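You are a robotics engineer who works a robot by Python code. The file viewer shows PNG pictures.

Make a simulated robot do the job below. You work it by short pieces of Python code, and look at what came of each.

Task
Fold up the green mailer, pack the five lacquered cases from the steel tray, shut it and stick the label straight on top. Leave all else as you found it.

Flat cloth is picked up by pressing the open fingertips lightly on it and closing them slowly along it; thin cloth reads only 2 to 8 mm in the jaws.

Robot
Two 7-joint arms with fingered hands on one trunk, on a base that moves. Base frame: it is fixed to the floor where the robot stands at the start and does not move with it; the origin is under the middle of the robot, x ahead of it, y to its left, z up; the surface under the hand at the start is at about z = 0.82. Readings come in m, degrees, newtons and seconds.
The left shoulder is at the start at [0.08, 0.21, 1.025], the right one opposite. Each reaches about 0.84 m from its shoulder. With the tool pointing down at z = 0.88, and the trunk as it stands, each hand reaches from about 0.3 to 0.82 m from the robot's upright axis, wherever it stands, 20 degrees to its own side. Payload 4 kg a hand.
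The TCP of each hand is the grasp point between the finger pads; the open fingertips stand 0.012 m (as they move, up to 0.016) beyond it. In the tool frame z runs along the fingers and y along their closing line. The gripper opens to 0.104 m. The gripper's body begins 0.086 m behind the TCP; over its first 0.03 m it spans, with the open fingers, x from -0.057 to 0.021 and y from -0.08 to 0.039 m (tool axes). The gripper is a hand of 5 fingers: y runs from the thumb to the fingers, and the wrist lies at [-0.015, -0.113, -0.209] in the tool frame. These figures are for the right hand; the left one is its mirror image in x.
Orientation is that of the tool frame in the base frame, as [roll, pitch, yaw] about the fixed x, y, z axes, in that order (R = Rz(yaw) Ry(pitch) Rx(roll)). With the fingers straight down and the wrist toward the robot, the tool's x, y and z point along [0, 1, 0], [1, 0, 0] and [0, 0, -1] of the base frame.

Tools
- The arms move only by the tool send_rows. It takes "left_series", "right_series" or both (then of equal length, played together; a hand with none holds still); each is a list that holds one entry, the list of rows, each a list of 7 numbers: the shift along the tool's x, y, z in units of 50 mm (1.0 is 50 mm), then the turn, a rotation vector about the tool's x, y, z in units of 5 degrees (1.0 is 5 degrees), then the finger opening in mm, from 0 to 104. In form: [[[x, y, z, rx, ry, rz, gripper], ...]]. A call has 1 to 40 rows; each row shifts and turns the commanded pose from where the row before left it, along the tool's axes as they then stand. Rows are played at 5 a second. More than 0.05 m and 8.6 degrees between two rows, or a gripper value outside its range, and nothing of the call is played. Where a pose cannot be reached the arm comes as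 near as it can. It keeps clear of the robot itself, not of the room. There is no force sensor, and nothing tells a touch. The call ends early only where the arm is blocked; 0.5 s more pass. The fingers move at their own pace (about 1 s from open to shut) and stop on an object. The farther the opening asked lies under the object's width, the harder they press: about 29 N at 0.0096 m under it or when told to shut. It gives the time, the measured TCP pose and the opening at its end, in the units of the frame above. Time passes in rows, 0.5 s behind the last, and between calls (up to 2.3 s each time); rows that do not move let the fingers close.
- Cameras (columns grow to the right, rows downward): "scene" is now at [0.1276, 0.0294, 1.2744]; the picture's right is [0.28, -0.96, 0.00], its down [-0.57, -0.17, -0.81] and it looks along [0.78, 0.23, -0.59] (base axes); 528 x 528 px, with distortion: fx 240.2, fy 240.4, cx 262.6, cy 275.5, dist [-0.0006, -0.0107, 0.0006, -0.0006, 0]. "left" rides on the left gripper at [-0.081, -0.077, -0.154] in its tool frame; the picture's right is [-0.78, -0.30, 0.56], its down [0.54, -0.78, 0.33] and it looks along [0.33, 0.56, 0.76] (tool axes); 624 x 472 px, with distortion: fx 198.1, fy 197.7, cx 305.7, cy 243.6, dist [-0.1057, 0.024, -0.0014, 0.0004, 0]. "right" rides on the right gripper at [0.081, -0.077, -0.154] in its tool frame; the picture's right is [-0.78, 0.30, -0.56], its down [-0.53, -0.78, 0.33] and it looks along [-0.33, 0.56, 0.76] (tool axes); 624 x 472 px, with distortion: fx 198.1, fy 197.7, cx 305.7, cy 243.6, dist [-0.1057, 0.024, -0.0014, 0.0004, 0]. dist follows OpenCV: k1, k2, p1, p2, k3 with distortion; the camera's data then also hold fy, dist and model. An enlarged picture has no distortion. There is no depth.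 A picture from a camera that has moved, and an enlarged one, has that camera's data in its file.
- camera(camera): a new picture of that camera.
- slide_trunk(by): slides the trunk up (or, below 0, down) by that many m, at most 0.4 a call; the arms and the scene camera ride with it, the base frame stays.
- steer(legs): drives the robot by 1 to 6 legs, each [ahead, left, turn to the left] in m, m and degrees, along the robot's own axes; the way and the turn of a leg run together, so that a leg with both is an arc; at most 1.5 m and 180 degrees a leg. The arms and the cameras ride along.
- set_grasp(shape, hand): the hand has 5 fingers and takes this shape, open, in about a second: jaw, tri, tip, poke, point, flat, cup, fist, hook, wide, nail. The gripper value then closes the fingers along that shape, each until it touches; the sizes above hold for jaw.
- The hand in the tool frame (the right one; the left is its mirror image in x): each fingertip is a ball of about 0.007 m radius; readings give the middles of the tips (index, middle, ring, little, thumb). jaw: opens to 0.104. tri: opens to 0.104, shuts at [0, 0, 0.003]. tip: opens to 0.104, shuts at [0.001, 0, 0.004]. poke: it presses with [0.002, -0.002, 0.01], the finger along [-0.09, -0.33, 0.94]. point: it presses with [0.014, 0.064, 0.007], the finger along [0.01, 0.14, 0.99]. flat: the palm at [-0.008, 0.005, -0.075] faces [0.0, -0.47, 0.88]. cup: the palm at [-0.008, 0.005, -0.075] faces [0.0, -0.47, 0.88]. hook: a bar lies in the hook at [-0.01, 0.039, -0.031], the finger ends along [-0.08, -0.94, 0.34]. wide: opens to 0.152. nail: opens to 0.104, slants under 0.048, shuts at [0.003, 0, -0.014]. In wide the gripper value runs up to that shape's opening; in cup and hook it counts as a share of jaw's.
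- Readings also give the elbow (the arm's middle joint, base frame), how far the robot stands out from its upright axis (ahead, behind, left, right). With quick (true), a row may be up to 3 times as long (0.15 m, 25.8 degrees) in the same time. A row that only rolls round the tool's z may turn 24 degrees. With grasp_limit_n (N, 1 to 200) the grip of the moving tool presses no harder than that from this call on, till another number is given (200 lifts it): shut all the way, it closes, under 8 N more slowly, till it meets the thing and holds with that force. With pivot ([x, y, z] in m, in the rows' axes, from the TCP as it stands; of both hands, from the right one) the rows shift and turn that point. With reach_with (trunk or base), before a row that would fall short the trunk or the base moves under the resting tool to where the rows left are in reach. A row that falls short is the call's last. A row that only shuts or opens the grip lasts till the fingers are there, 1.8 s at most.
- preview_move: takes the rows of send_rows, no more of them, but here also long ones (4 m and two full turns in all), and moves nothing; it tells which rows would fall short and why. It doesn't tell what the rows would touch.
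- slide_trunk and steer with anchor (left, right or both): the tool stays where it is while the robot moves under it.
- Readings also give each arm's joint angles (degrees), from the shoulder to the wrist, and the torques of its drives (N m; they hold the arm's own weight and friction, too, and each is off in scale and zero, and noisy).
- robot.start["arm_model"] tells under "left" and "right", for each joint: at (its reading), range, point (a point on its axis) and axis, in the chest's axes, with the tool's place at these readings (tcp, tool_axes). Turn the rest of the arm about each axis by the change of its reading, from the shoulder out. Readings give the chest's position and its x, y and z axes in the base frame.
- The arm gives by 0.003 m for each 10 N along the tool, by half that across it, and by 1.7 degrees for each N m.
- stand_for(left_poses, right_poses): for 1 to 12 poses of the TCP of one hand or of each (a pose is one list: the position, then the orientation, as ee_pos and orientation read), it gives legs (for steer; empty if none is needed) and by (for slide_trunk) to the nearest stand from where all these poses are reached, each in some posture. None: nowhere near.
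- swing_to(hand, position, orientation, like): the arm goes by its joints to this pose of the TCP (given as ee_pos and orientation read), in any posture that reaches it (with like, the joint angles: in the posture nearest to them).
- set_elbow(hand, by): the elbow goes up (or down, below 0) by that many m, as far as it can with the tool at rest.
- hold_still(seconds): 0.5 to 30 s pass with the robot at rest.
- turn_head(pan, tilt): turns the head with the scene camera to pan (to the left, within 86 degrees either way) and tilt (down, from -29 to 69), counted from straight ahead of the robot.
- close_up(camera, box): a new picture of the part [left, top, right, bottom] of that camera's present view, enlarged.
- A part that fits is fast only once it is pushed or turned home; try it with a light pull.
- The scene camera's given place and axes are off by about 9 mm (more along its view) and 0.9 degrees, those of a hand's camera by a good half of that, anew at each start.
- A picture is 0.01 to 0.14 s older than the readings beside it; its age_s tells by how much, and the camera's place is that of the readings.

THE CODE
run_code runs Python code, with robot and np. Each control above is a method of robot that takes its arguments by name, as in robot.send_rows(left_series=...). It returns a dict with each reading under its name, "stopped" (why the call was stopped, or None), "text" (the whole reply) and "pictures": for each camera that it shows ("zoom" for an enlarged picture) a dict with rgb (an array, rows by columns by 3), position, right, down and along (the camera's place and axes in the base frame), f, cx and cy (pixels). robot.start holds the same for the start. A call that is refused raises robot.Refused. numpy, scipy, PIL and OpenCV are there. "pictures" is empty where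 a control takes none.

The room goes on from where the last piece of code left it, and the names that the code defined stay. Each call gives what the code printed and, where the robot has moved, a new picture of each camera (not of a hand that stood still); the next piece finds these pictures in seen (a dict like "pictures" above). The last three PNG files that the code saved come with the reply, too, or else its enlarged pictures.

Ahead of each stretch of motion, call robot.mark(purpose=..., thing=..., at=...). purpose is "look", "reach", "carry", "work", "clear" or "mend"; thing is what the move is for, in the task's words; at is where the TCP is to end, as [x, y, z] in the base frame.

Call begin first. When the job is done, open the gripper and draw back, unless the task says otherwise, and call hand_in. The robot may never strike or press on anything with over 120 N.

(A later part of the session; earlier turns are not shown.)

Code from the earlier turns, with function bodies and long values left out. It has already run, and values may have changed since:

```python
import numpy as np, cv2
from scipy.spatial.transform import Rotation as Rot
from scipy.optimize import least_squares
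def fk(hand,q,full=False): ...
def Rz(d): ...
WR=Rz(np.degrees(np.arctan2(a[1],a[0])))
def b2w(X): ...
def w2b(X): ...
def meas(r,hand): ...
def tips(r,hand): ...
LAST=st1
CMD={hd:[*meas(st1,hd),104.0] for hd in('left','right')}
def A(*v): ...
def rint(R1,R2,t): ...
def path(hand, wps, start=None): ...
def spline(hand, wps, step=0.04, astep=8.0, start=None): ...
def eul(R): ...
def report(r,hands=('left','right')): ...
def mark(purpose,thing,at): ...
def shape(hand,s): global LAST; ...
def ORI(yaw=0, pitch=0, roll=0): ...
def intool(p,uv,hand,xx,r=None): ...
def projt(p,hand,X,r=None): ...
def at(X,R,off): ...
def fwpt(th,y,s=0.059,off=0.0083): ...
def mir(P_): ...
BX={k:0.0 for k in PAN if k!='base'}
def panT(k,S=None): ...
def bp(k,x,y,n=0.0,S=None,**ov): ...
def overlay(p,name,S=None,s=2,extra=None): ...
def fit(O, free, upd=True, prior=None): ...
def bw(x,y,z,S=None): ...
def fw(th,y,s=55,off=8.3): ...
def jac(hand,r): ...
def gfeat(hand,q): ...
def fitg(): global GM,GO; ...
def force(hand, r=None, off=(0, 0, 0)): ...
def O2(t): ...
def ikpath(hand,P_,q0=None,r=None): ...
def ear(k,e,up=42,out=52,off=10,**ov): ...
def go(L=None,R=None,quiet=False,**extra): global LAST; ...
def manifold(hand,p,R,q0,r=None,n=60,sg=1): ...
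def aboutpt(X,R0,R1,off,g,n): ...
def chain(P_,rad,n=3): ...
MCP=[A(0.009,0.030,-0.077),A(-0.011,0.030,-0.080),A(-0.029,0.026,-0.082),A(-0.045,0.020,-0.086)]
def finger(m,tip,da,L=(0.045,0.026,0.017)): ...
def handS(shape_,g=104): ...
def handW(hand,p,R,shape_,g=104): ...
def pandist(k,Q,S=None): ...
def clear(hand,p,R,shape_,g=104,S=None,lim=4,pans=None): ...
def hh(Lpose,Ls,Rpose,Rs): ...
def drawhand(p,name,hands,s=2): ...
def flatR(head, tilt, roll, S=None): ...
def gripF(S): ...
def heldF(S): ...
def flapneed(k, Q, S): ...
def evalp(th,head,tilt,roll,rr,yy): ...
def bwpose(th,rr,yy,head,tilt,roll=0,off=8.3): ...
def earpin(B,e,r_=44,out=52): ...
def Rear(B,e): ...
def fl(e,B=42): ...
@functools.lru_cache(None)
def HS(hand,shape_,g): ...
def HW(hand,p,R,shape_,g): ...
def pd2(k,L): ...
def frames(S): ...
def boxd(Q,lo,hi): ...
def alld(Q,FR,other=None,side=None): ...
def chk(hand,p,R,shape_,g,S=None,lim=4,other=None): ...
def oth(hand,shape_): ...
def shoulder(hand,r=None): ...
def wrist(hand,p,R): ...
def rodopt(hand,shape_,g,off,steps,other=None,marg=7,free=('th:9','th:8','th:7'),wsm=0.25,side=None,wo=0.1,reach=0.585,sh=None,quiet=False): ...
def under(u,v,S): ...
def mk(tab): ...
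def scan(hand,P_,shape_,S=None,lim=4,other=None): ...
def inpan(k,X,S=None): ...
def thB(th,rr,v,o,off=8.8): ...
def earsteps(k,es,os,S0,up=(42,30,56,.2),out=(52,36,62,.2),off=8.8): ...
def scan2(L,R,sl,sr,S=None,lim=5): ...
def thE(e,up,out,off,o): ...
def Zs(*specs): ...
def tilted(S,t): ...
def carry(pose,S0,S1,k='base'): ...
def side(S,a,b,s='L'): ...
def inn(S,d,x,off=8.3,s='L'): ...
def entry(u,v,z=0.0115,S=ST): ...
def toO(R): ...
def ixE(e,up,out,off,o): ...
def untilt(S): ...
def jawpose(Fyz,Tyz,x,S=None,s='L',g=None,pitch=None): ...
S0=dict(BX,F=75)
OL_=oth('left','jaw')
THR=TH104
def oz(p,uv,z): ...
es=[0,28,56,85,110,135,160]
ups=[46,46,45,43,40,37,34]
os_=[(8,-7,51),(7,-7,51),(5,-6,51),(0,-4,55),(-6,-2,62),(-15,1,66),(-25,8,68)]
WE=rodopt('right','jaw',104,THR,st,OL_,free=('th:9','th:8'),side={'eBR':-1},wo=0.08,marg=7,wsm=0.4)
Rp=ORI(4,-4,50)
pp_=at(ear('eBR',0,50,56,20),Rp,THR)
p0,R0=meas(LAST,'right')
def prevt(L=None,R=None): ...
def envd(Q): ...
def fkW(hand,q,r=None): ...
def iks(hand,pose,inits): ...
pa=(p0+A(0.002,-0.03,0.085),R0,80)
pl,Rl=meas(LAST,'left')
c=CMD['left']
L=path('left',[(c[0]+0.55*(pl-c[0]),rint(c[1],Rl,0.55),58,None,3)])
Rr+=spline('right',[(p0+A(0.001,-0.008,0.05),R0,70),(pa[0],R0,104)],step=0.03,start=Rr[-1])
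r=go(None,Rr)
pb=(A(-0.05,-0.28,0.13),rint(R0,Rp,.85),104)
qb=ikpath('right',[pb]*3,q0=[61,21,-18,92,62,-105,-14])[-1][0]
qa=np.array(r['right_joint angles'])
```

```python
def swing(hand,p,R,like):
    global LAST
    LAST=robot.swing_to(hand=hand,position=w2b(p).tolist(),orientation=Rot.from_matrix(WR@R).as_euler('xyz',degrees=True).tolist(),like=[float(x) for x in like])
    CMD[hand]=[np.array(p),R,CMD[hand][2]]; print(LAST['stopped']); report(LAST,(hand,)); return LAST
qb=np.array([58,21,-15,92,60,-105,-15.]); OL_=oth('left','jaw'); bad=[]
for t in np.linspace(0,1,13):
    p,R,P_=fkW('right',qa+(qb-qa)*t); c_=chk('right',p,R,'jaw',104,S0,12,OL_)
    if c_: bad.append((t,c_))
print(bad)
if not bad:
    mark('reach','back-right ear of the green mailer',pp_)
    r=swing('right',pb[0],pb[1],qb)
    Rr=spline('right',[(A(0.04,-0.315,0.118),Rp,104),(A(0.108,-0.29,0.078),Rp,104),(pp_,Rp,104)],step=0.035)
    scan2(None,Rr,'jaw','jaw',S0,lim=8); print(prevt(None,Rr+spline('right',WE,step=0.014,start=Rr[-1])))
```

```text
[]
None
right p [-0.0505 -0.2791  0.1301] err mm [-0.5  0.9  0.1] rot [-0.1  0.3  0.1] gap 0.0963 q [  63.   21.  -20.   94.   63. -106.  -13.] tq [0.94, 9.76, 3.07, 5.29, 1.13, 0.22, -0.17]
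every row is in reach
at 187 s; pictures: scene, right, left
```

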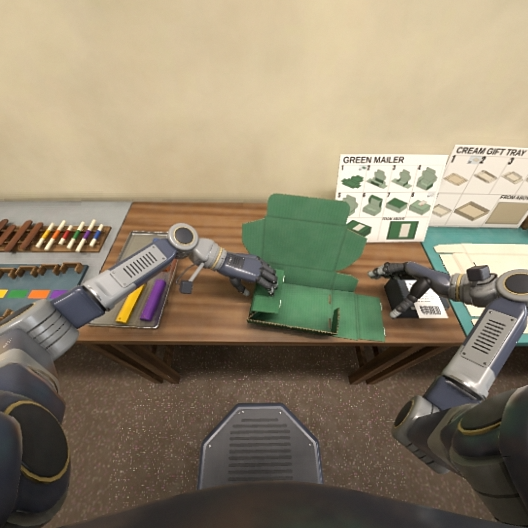

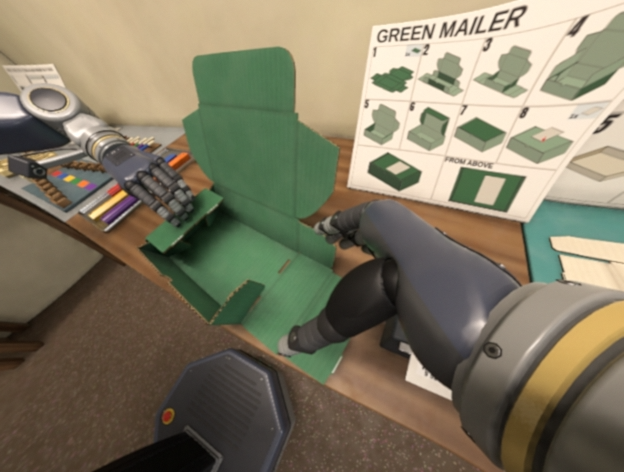

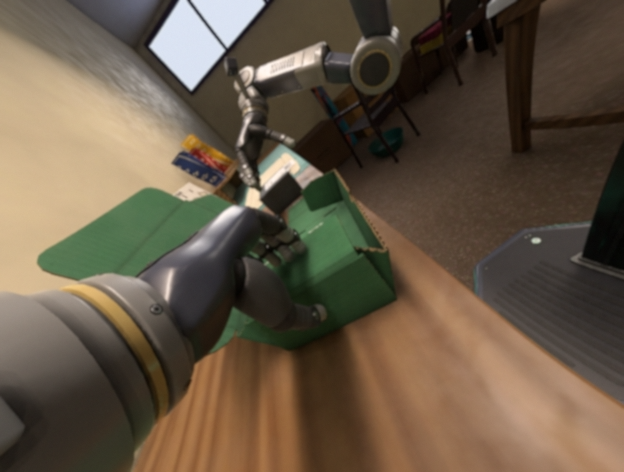

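```python
zB,zD,zL=Zs(('scene',[220,210,390,380],'zB.png'),('right',[120,150,330,350],'zD.png'),('left',[200,160,420,380],'zL.png'))
print(force('left')); print([inpan('base',t) for t in tips(LAST,'left')])
```

```text
[  1.6  -2.7 -19.4]
[array([-19.6,  61. ,  81.8]), array([-4.2, 61.2, 81.7]), array([12.8, 62.1, 85.6]), array([28.7, 64.3, 97.5]), array([-14.4, 129.3,  56. ])]
at 191 s; pictures: zB.png, zD.png, zL.png
```

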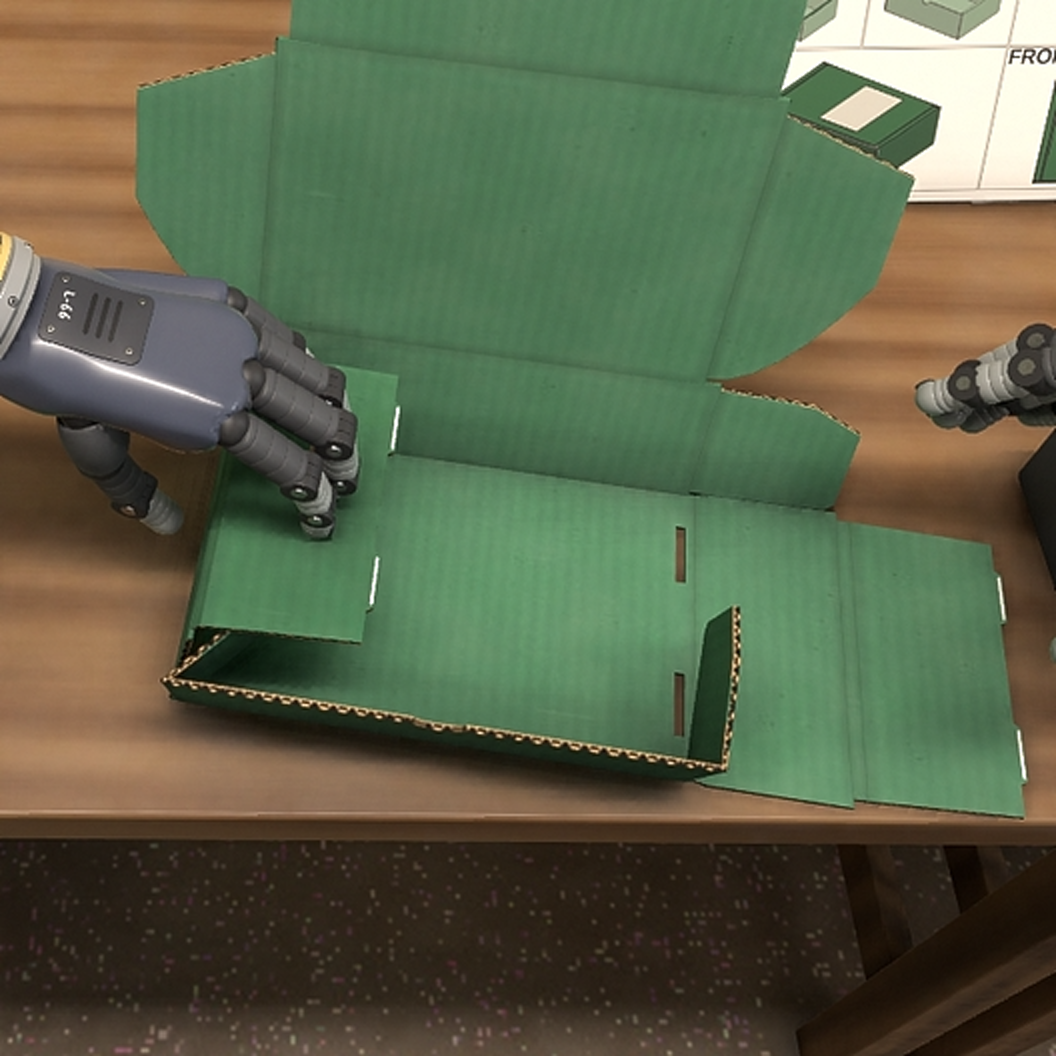

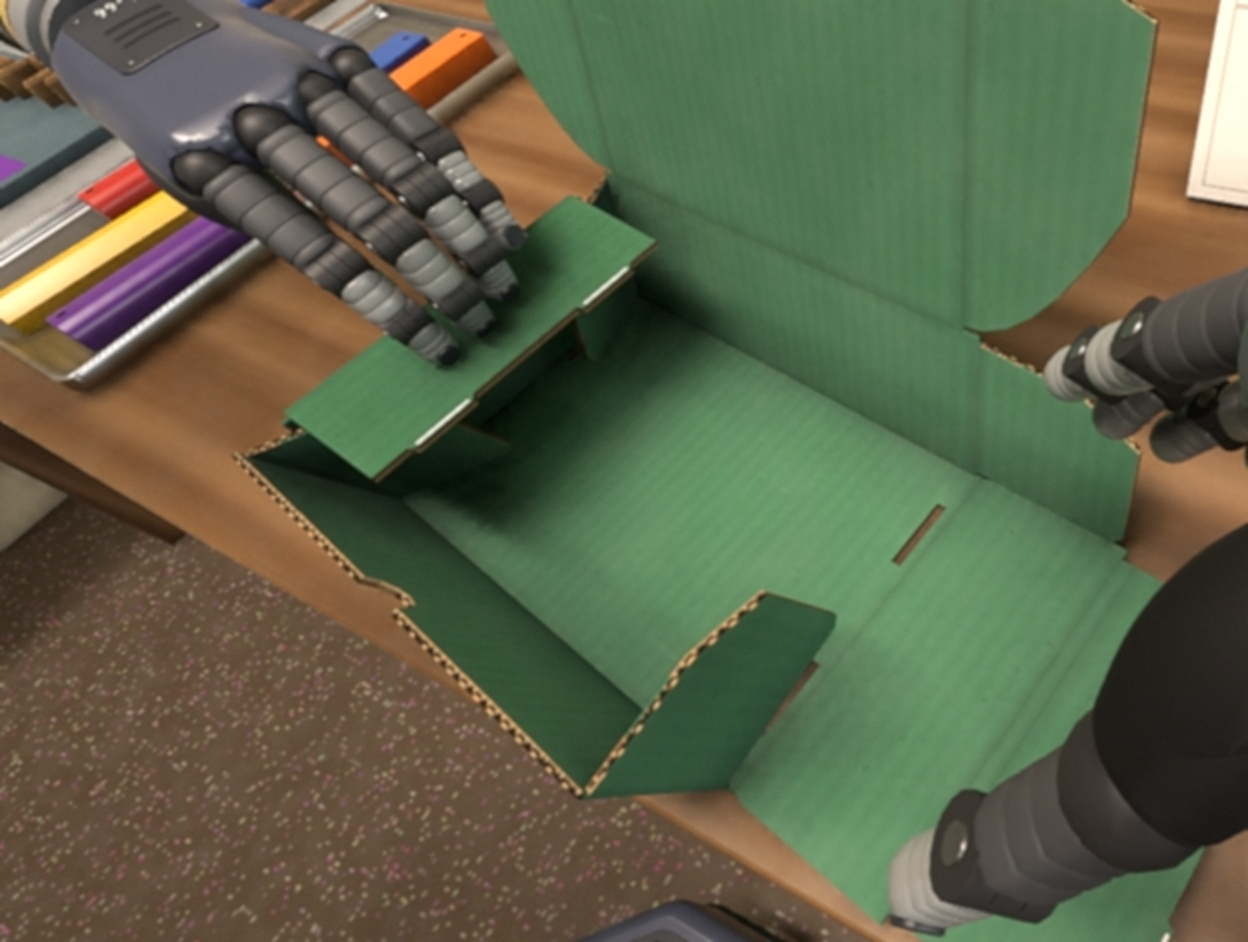

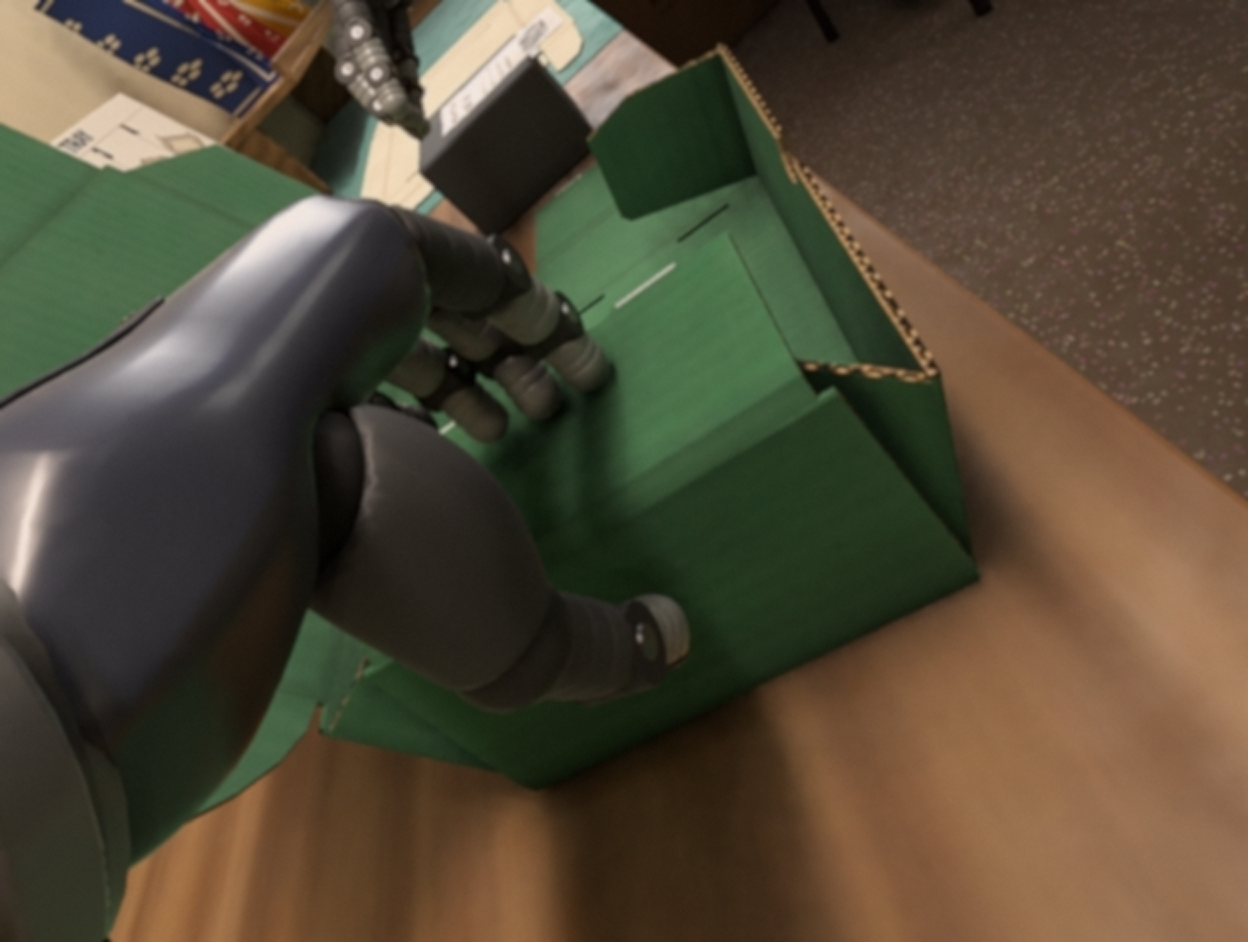

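```python
BX.update(F=72,eFL=120,eBL=110,B=73)
O=[(zB,(361,642),'iL',(-68.4,261)),(zB,(397,375),'iL',(68.4,261)),(zB,(196,628),'iL',(-71.8,194)),(zB,(137,91),'dL',(261.5,167)),(zB,(277,37),'lid',(289.5,107.5)),(zB,(790,99),'lid',(289.5,-107.5)),(zB,(708,380),'B',(144.5,-108)),(zB,(165,681),'F',(-143,115)),(zB,(725,768),'F',(-143,-115)),(zB,(736,607),'eFR',(-125.4,-185)),(zB,(859,436),'eBR',(126.5,-185)),(zB,(1025,817),'iR',(-68.4,-261)),(zB,(991,545),'iR',(68.4,-261)),(zB,(914,178),'dR',(261.5,-167)),
(zD,(656,243),'iL',(68.4,261)),(zD,(375,479),'iL',(-68.4,261)),(zD,(285,411),'iL',(-71.8,194)),(zD,(236,457),'F',(-143,115)),(zD,(583,794),'F',(-143,-115)),(zD,(510,443),'eFL',(-79,184)),(zD,(591,362),'eBL',(79,184)),(zD,(609,171),'B',(144.5,112)),(zD,(835,615),'eFR',(-125.4,-185)),(zD,(1140,453),'eBR',(126.5,-185)),
(zL,(729,233),'iL',(-68.4,261)),(zL,(834,389),'sL',(-75.5,188)),(zL,(979,576),'sL',(-75.5,117.7)),(zL,(537,790),'sL',(75.5,117.7)),(zL,(936,373),'F',(-143,115)),(zL,(322,732),'B',(144.5,115))]
fit(O,['x','y','yaw','B','lid','F','eFL','eBL','eFR','eBR','sL','pL','iL','dR'])
overlay(zD,'o2.png')
```

```text
{'x': -14.6, 'y': -72.4, 'yaw': -9.9, 'B': 71.2, 'lid': 0.2, 'F': 74.6, 'eFL': 129.1, 'eBL': 126.8, 'eFR': 79.5, 'eBR': 1.9, 'sL': 98.3, 'pL': 22.3, 'iL': 58.8, 'dR': 1.0} res mm [ 1.   1.6  1.3  1.5  1.   0.3  1.2  0.3  2.2  9.5  1.   0.9  2.8  0.3  0.9  0.5  2.5  2.6  4.1  3.6  0.8  1.7 13.4  0.7  1.   0.3  1.5  1.2  2.1  1.7]
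at 191 s; pictures: o2.png
```

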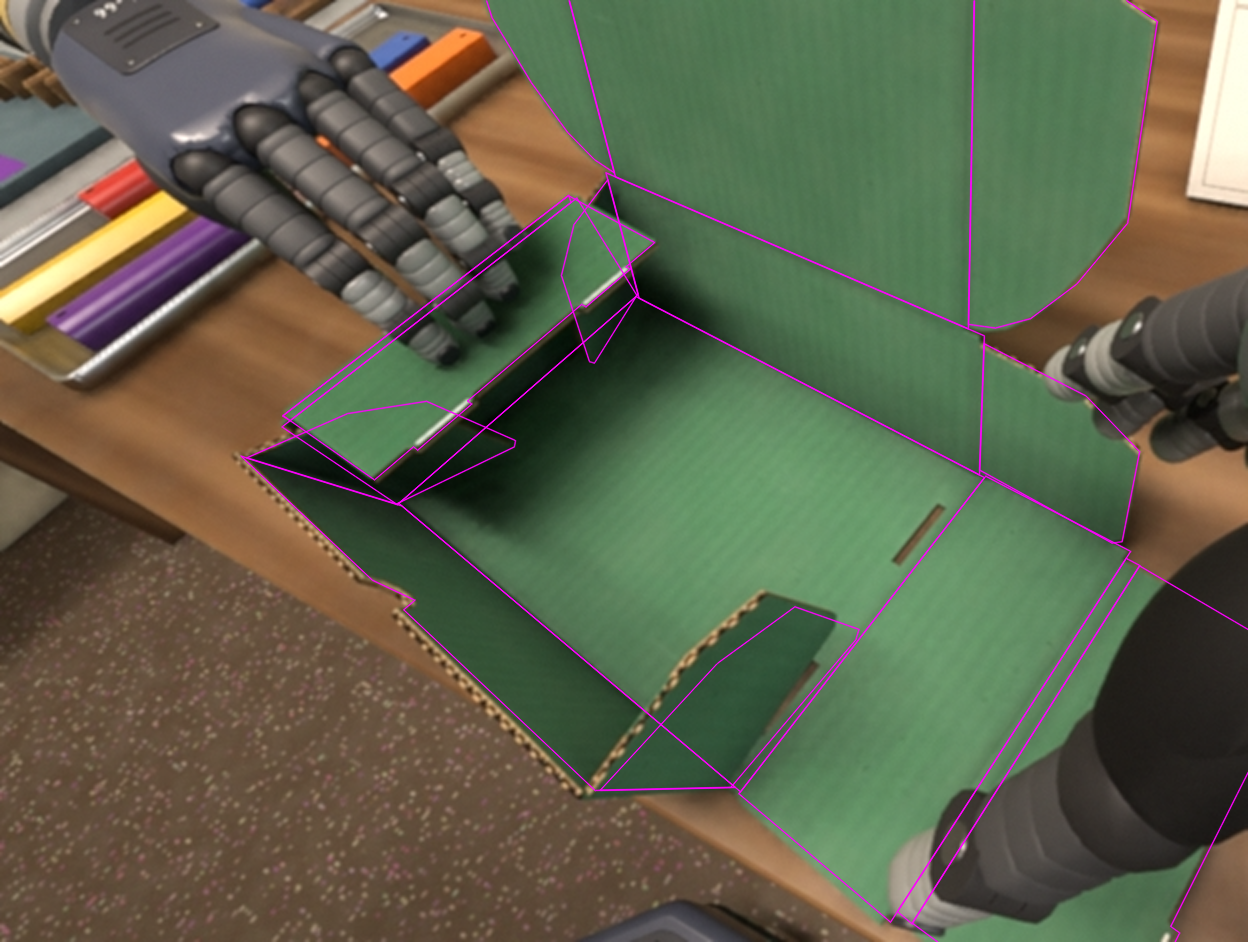

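```python
BX.update(eFR=87); S0=dict(BX); OL_=oth('left','jaw')
st=sum([earsteps('eBR',[e],[o],S0,up=(u,u-5,u+8,.3),out=(53,40,60,.3)) for e,o,u in zip(es,os_,ups)],[])
WE=rodopt('right','jaw',104,THR,st,OL_,free=('th:9','th:8'),side={'eBR':-1},wo=0.08,marg=7,wsm=0.4)
Rp=ORI(8,-6,51); pp_=at(ear('eBR',0,50,58,19),Rp,THR)
R1_=spline('right',[(A(0.04,-0.315,0.118),Rp,104),(A(0.106,-0.292,0.078),Rp,104),(pp_,Rp,104)],step=0.035)
R2_=spline('right',WE,step=0.014,start=R1_[-1])
scan2(None,R1_,'jaw','jaw',S0,lim=8); print(len(R1_),len(R2_),prevt(None,R1_+R2_))
mark('work','back-right ear of the green mailer',WE[-1][0])
r=go(None,R1_+R2_); print(force('right',off=THR),force('left'))
zB,zD=Zs(('scene',[220,210,390,380],'zB.png'),('right',[120,130,400,410],'zD.png'))
```

```text
0 [48. 53. 17. -7. 54.] [ 0.109 -0.234  0.041] reach 0.585 c1 | th:9-eBR -1
28 [46. 53. 14. -7. 53.] [ 0.085 -0.23   0.048] reach 0.551 c0 | th:9-eBR -1
56 [45. 53. 11. -7. 52.] [ 0.068 -0.215  0.055] reach 0.518 c0 | th:9-eBR -1
85 [43. 53.  5. -5. 59.] [ 0.061 -0.198  0.058] reach 0.496 c1 | th:9-eBR -0
110 [40. 53. -2. -1. 64.] [ 0.064 -0.185  0.057] reach 0.474 c1 | th:9-eBR 0
135 [ 37.  52. -14.   3.  66.] [ 0.073 -0.182  0.053] reach 0.444 c1 | th:9-eBR 0
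160 [ 34.  53. -24.  12.  67.] [ 0.08  -0.185  0.049] reach 0.413 c2 | th:9-eBR 0
7 13 every row is in reach
right p [ 0.0808 -0.1849  0.0488] err mm [ 0.3  0.6 -0.1] rot [0.1 0.1 0. ] gap 0.0932 q [ 37.  -4. -16.  86.  74. -36. -10.] tq [1.51, 7.75, 1.87, 6.8, 0.64, 0.2, -0.09]
[ 1.6 -1.2 -1.8] [  1.8  -3.5 -18.1]
at 198 s; pictures: scene, right, zB.png, zD.png
```

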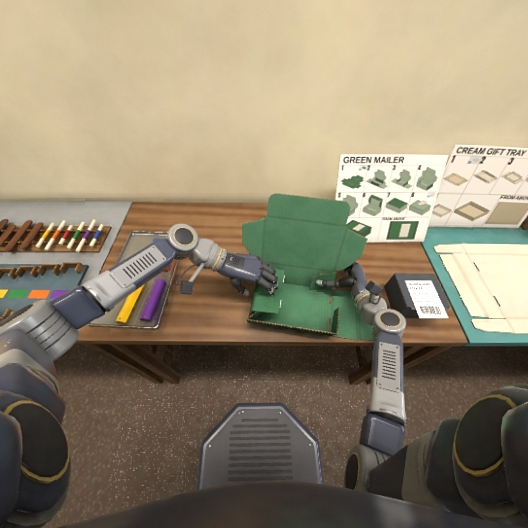

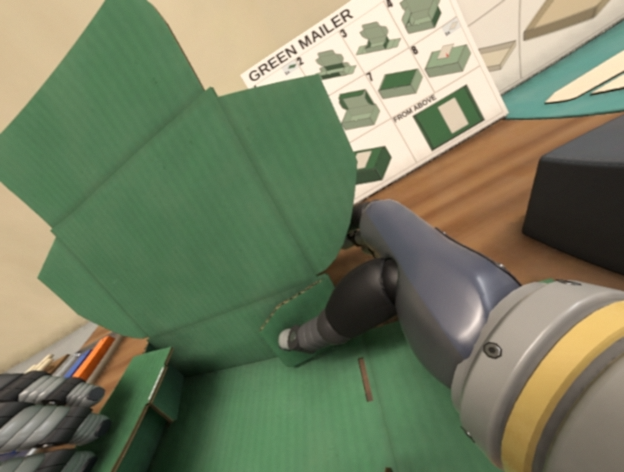

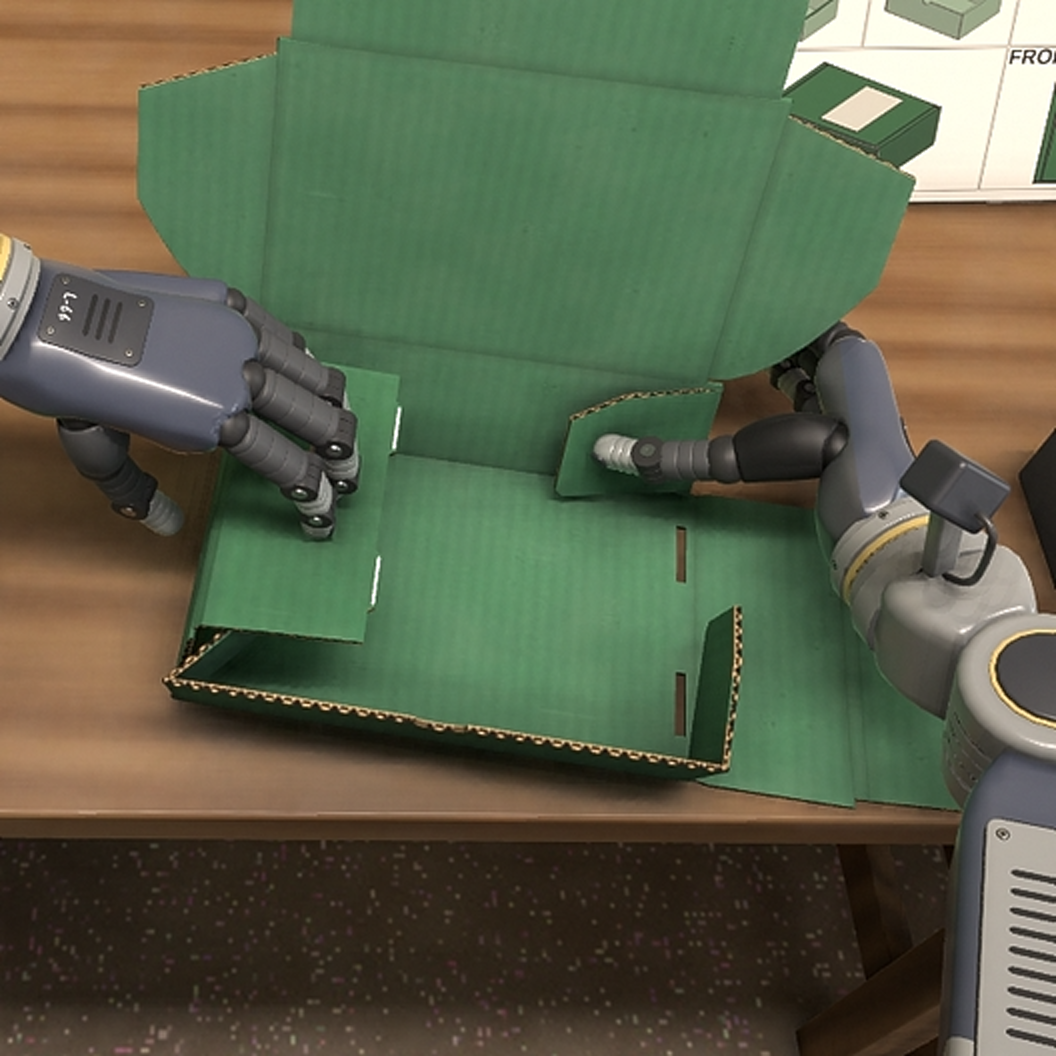

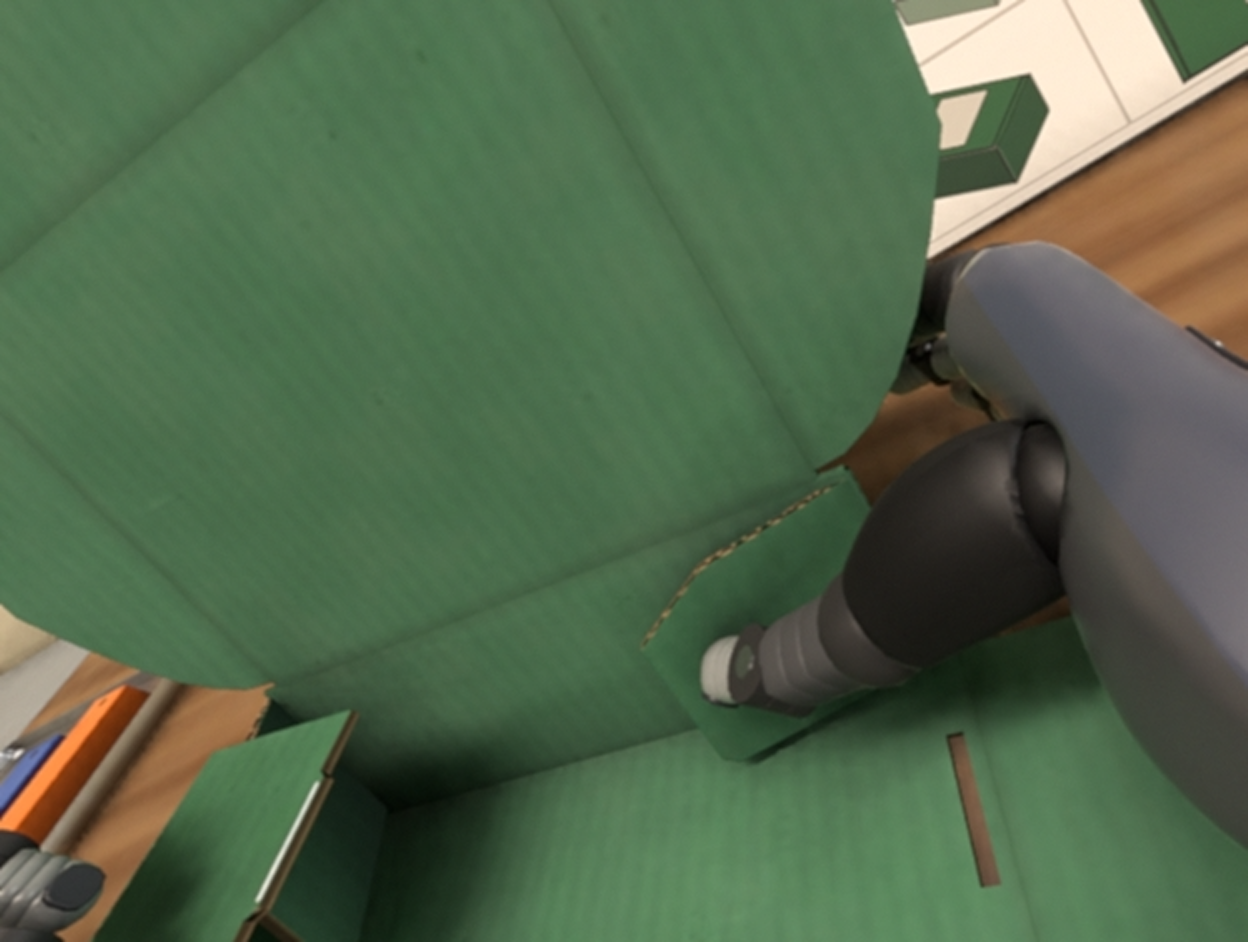

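```python
_handS=handS
WOP=np.array([[0.006,0.086,-0.013],[-0.011,0.087,-0.013],[-0.028,0.086,-0.017],[-0.043,0.078,-0.034],[0,-0.0845,-0.013]])
JOP=np.array([[0.006,0.059,0.003],[-0.011,0.059,0.004],[-0.028,0.06,0],[-0.043,0.057,-0.019],[0,-0.06,0.002]])
def wtips(g): 
    f=(g-104)/48; T_=JOP+(WOP-JOP)*f; T_[:,2]+=0.008*f*(1-f); return T_
def handS(shape_,g=104):
    if shape_!='wide': return _handS(shape_,g)
    S=_handS('jaw',min(g,104))
    if g>104:
        f=(g-104)/48; T_=wtips(g)
        for i in range(4): S['f%d'%i]=np.array(chain(finger(MCP[i],T_[i],15+25*f,(0.045,0.026,0.017) if i<3 else (.038,.022,.016)),[.011,.0095,.008,.007]))
        S['th']=np.array(chain([A(0,-0.018,-0.088),A(0,-0.037-.012*f,-0.048-.006*f),T_[4]+A(0,.009+.005*f,-.021+.003*f),T_[4]],[.016,.013,.0095,.0075]))
    return S
HS.cache_clear()
def holdopt(S,o0,o=41,zf=50,yf=-99,lift=0,back=0,marg=6,quiet=False):
    FR=frames(S); T0=bp('eFR',-(74.7+63.6),-(115+o),0,S=S); up=panT('F',S)[0]@A(-1,0,0); Tt=T0+0.0075*(0.5*up+A(0,0,0.5))+A(0,0,lift/1000)
    N=HS('right','wide',140)[1]; mg=np.array([-2.0 if n in('th:9','f0:9','f1:9','f2:9','f0:8','f1:8','f2:8') else marg for n in N])
    def pose(x):
        R=ORI(*x[:3]); g=x[3]; return at(Tt,R,wtips(g)[4]),R,g
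    def f(x):
        p,R,g=pose(x); H=np.vstack(list(handW('right',p,R,'wide',g).values())); D=alld(H,FR,OL_,{'B':0}if 0 else None)
        tp=[inpan2('B',p+R@t,S) for t in wtips(g)[:3]]; i=np.argmax([t[2] for t in tp])
        return np.concatenate([np.maximum(mg-d,0) for d in D.values()]+[[(tp[i][2]+8.3+back)*2,(tp[0][0]-74.7-zf)*.3,(tp[1][1]-yf)*.6],(x[:3]-np.array(o0))*.08])
    s=least_squares(f,[*o0,135],bounds=([-90,-90,-90,104],[90,90,90,152]),max_nfev=40); p,R,g=pose(s.x)
    if not quiet: print(s.x.round(),p.round(3),'c%.0f'%s.cost,[inpan('B',p+R@t,S).tolist() for t in wtips(g)[:3]],chk('right',p,R,'wide',g,S,5,OL_))
    return p,R,g
def inpan2(k,X,S):
    Rb,tb=panT(k,S); return (X-tb)@Rb*1000
BX.update(eBR=85)
for F_,B_ in[(74.6,71),(82,80),(90,90)]:
    for o0 in[(-10,-10,55)]:
        w=holdopt(dict(BX,F=F_,B=B_),o0); print(ikpath('right',[w]*2)[-1])
```

```text
[ -5.  -5. -11. 132.] [-0.014 -0.187  0.071] c410 [[143.7, -101.4, 2.2], [146.9, -118.1, 1.3], [154.1, -134.0, 2.2]] f0:9-B -6 th:9-eFR -2 f1:9-eBR -2 f0:9-lid -6 f1:9-dR -5
(array([ 19.,   9., -29., 111., -13., -89.,   9.]), np.float64(0.0), np.float64(0.0))
[-53. -44.  73. 122.] [-0.01  -0.19   0.064] c110 [[131.7, -115.7, -9.0], [114.9, -118.7, -9.0], [99.1, -126.1, -8.8]] f0:8-B 0 th:9-eFR -1 f0:8-eBR 0
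(array([ 44.,   3.,  -5.,  81.,  74., -83.,  -2.]), np.float64(0.0), np.float64(0.0))
[-32. -30.  60. 112.] [-0.006 -0.188  0.057] c62 [[118.5, -103.8, -15.7], [103.3, -111.0, -12.5], [90.2, -122.4, -10.7]] f1:8-B 3 th:9-eFR -1 f1:8-eBR 3
(array([ 45.,   9., -12.,  85.,  61., -86.,   2.]), np.float64(0.0), np.float64(0.0))
at 198 s; pictures: none, as the robot has not moved
```

```python
def HWw(p,R,g): return np.vstack(list(handW('right',p,R,'wide',g).values()))
NW=HS('right','wide',140)[1]; FI=np.array([n[0]=='f' for n in NW])
def holdpose(S,o,oo=41,lift=0,gap=0,dy=0,quiet=False):
    T0=bp('eFR',-(74.7+63.7),-(115+oo),dy,S=S); up=panT('F',S)[0]@A(-1,0,0); n_=up+A(0,0,1)*0; Tt=T0+0.0075*n_+A(0,0,lift/1000)
    R=Rz(S['yaw'])@ORI(*o); FR=frames(S)
    for g in np.arange(152,80,-0.5):
        tt=wtips(g) if g>=104 else JOP+np.outer([-1,-1,-1,-1,1],[0,(104-g)/2000,0])
        p=at(Tt,R,tt[4]); H=HWw(p,R,g); d=alld(H[FI],{'B':FR['B']})['B']
        if d.min()<=gap: break
    if not quiet: print('F,B',S['F'],S['B'],'g',g,p.round(3),NW[FI][d.argmin()],[inpan('B',p+R@t,S).tolist() for t in tt[:3]],chk('right',p,R,'wide',g,S,6,OL_))
    return p,R,float(g)
for o in[(0,-8,55),(-8,-15,58),(-12,-20,62)]:
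    print(o)
    for F_,B_,d_ in[(74.6,71,0),(82,80,1),(90,90,2)]:
        w=holdpose(dict(BX,F=F_,B=B_),(o[0]+d_*1.5,o[1],o[2]))
    print(ikpath('right',[w]*2)[-1])
```

```text
(0, -8, 55)
F,B 74.6 71 g 152.0 [-0.004 -0.173  0.067] f1:5 [[154.7, -94.3, -14.8], [141.8, -103.9, -20.3], [130.7, -117.0, -23.6]] f1:5-B -1 th:9-eFR -1 f1:6-eBR 1 f0:6-lid -6 f0:5-dR -9
F,B 82 80 g 131.0 [-0.005 -0.179  0.07 ] f1:5 [[147.4, -92.7, -14.7], [133.5, -102.0, -17.9], [122.2, -115.0, -20.7]] f1:5-B -0 th:9-eFR -1 f1:5-eBR 1 f0:6-lid -2 f0:2-dR -7
F,B 90 90 g 106.0 [-0.007 -0.184  0.069] f1:6 [[140.6, -92.9, -10.3], [126.1, -101.8, -10.6], [114.4, -114.6, -12.8]] f1:6-B -0 th:9-eFR -1 f1:6-eBR -0 f0:6-lid -1 f0:1-dR -10
(array([ 44.,   9., -12.,  89.,  61., -86.,  -8.]), np.float64(0.0), np.float64(0.0))
(-8, -15, 58)
F,B 74.6 71 g 152.0 [-0.005 -0.175  0.063] f0:6 [[145.6, -99.9, -17.8], [131.7, -108.7, -22.3], [119.6, -121.1, -24.7]] f0:6-B -0 th:9-eFR -1 f0:6-eBR 3 f0:6-lid -1 f0:3-dR -9
F,B 82 80 g 130.5 [-0.005 -0.181  0.066] f0:6 [[139.3, -97.6, -15.7], [124.7, -106.1, -17.7], [112.4, -118.4, -19.4]] f0:6-B -1 th:9-eFR -1 f0:6-eBR 2 f0:6-lid -0 f0:2-dR -8
F,B 90 90 g 106.0 [-0.007 -0.186  0.066] f1:7 [[133.9, -96.9, -10.5], [119.0, -105.0, -9.6], [106.5, -117.3, -10.5]] f1:7-B -0 th:9-eFR -1 f1:7-eBR -0 f0:6-lid 1 f0:1-dR -4
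(array([ 45.,   9., -12.,  87.,  62., -86.,  -5.]), np.float64(0.0), np.float64(0.0))
(-12, -20, 62)
F,B 74.6 71 g 152.0 [-0.005 -0.173  0.062] f0:5 [[141.8, -97.3, -18.3], [127.2, -105.0, -22.6], [114.2, -116.5, -25.0]] f0:5-B -2 th:9-eFR -1 f0:5-eBR 1 f0:6-lid -1 f0:3-dR -10
F,B 82 80 g 131.0 [-0.005 -0.179  0.064] f0:5 [[136.0, -95.4, -16.1], [120.8, -102.8, -17.8], [107.6, -114.2, -19.3]] f0:5-B -0 th:9-eFR -1 f0:5-eBR 1 f0:6-lid 1 f0:2-dR -6
F,B 90 90 g 107.5 [-0.007 -0.184  0.064] f1:6 [[131.1, -95.0, -11.5], [115.6, -102.0, -10.2], [102.3, -113.3, -10.6]] f1:6-B -0 th:9-eFR -1 f1:6-eBR -0 f0:6-lid 3 f0:1-dR 1
(array([ 46.,  10., -13.,  83.,  65., -87.,  -4.]), np.float64(0.0), np.float64(0.0))
at 198 s; pictures: none, as the robot has not moved
```

```python
TI=np.array([n[:2]=='th' for n in NW])
def tipsg(g): return wtips(g) if g>=104 else JOP+np.outer([-1,-1,-1,-1,1],[0,(104-g)/2000,0])
def holdpose(S,o,oo=40,lift=0,gap=0,dy=0,quiet=False):
    T0=bp('eBR',74.7+64.5,-(115+oo),dy,S=S); up=panT('B',S)[0]@A(1,0,0); Tt=T0+0.007*up+A(0,0,lift/1000)
    R=Rz(S['yaw'])@ORI(*o); FR=frames(S)
    for g in np.arange(152,80,-0.5):
        tt=tipsg(g); p=at(Tt,R,tt[1]); H=HWw(p,R,g); d=alld(H[TI],{'F':FR['F']})['F']
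        if d.min()<=gap: break
    if not quiet: print('F,B',S['F'],S['B'],'g',g,p.round(3),NW[TI][d.argmin()],inpan('F',p+R@tt[4],S).tolist(),chk('right',p,R,'wide',g,S,6,OL_))
    return p,R,float(g)
for o in[(-3,10,12),(-3,12,20)]:
    print(o)
    for F_,B_ in[(74.6,71),(82,80),(90,90)]:
        w=holdpose(dict(BX,F=F_,B=B_),o); print(ikpath('right',[w]*2)[-1])
Rh=Rz(BX['yaw'])@ORI(-3,11,15); w0=holdpose(BX,(-3,11,15),lift=22)
def thE(e,up,out,off,o):
    R=ORI(*o); return (at(ear('eBR',e,up,out,off),R,THR),R,104)
Rr=spline('right',[thE(125,38,52,9,(-10,2,65)),thE(88,43,53,13,(0,-3,58)),(A(0.04,-0.235,0.085),ORI(-3,0,48),104),(A(-0.025,-0.225,0.112),ORI(-10,8,25),104),(w0[0]+A(0,0,0.012),Rh,104)],step=0.03)
scan2(None,Rr,'jaw','jaw',BX,lim=6); print(len(Rr),prevt(None,Rr))
```

```text
(-3, 10, 12)
F,B 74.6 71 g 152.0 [-0.053 -0.165  0.058] th:7 [-135.2, -92.7, -17.3] th:7-F -2 f1:9-eBR -1
(array([ 29., -22., -23., 122.,  -1., -55.,   6.]), np.float64(0.0), np.float64(0.0))
F,B 82 80 g 133.5 [-0.057 -0.167  0.064] th:6 [-132.4, -94.6, -17.6] th:6-F 0 f1:9-eBR -1
(array([ 29., -22., -22., 124.,  -0., -56.,   6.]), np.float64(0.0), np.float64(0.0))
F,B 90 90 g 110.0 [-0.058 -0.169  0.068] th:7 [-128.8, -97.1, -13.5] th:7-F -0 f1:9-eBR -1
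(array([ 29., -22., -22., 125.,   0., -57.,   5.]), np.float64(0.0), np.float64(0.0))
(-3, 12, 20)
F,B 74.6 71 g 152.0 [-0.051 -0.161  0.057] th:6 [-132.0, -87.2, -16.7] th:6-F -5 f1:9-eBR -1
(array([ 31., -24., -18., 121.,  12., -50.,   1.]), np.float64(0.0), np.float64(0.0))
F,B 82 80 g 136.5 [-0.057 -0.163  0.063] th:6 [-129.5, -89.5, -20.0] th:6-F -0 f1:9-eBR -2
(array([ 31., -25., -17., 123.,  13., -50.,  -0.]), np.float64(0.0), np.float64(0.0))
F,B 90 90 g 112.0 [-0.059 -0.167  0.067] th:6 [-126.5, -93.1, -14.6] th:6-F -0 f1:9-eBR -1
(array([ 31., -25., -16., 124.,  14., -52.,  -1.]), np.float64(0.0), np.float64(0.0))
F,B 74.63685035339476 71.22573932896464 g 80.5 [-0.019 -0.177  0.102] th:9 [-150.2, -98.7, 63.7] 
0 L [-0.012  0.027  0.074]  | R [ 0.077 -0.185  0.051] th:4-eBR -10 | hh 135
1 L [-0.012  0.027  0.074]  | R [ 0.073 -0.184  0.053] th:4-eBR -10 | hh 140
2 L [-0.012  0.027  0.074]  | R [ 0.069 -0.184  0.055] th:5-eBR -11 | hh 147
3 L [-0.012  0.027  0.074]  | R [ 0.066 -0.189  0.057] th:6-eBR -8 | hh 158
4 L [-0.012  0.027  0.074]  | R [ 0.062 -0.202  0.059] th:9-eBR -5 | hh 177
6 L [-0.012  0.027  0.074]  | R [ 0.037 -0.235  0.087] f0:2-dR 6 | hh 206
7 L [-0.012  0.027  0.074]  | R [ 0.015 -0.234  0.097] f0:6-dR -9 | hh 205
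12 every row is in reach
at 200 s; pictures: scene
```

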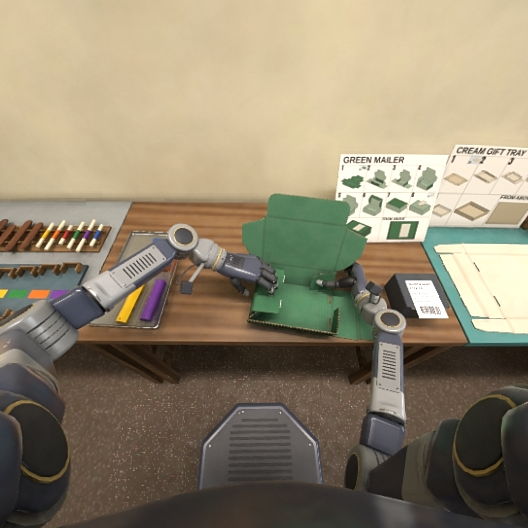

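```python
w0=holdpose(BX,(-3,9,13)); Rh=w0[1]; hov=w0[0]+A(0,0,0.036)
Rr=spline('right',[thE(125,38,52,9,(-10,2,65)),thE(88,43,53,13,(0,-3,58)),(A(0.04,-0.252,0.072),ORI(-3,0,52),104),(A(-0.02,-0.25,0.095),ORI(-8,5,36),104),(hov+A(0,-0.02,0.006),rint(ORI(-8,5,36),Rh,.8),104),(hov,Rh,104)],step=0.03)
scan2(None,Rr[4:],'jaw','jaw',BX,lim=7); print(len(Rr),prevt(None,Rr)); print(chk('right',hov,Rh,'wide',152,BX,12,OL_))
mark('reach','front and back walls of the green mailer',hov)
r=go(None,Rr); r=shape('right','wide')
zB,zD=Zs(('scene',[250,240,390,380],'zB.png'),('right',[220,150,440,370],'zD.png'))
p,R=meas(r,'right'); print(((tips(r,'right')-p)@R*1000).round(1))
```

```text
F,B 74.63685035339476 71.22573932896464 g 152.0 [-0.054 -0.164  0.059] th:7 [-138.4, -92.9, -17.3] th:7-F -1 f1:9-eBR -1
0 L [-0.012  0.027  0.074]  | R [ 0.062 -0.201  0.059] th:9-eBR -6 | hh 175
13 every row is in reach

right p [-0.0527 -0.1653  0.0966] err mm [ 1.1 -0.8  1.4] rot [-0.1  0.  -0.2] gap 0.1005 q [ 39. -19. -32. 129.  -1. -66.   5.] tq [1.35, 3.46, 1.59, 5.17, 0.12, 0.74, -0.08]
right wide 0.1491 [[0.0059, 0.0825, -0.0122], [-0.0115, 0.0823, -0.0131], [-0.0278, 0.0805, -0.0142], [-0.0455, 0.076, -0.0367], [-0.0002, -0.0829, -0.0145]]
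[[  5.9  82.5 -12.2]
 [-11.5  82.3 -13.1]
 [-27.8  80.5 -14.2]
 [-45.5  76.  -36.7]
 [ -0.2 -82.9 -14.5]]
at 207 s; pictures: scene, right, zB.png, zD.png
```

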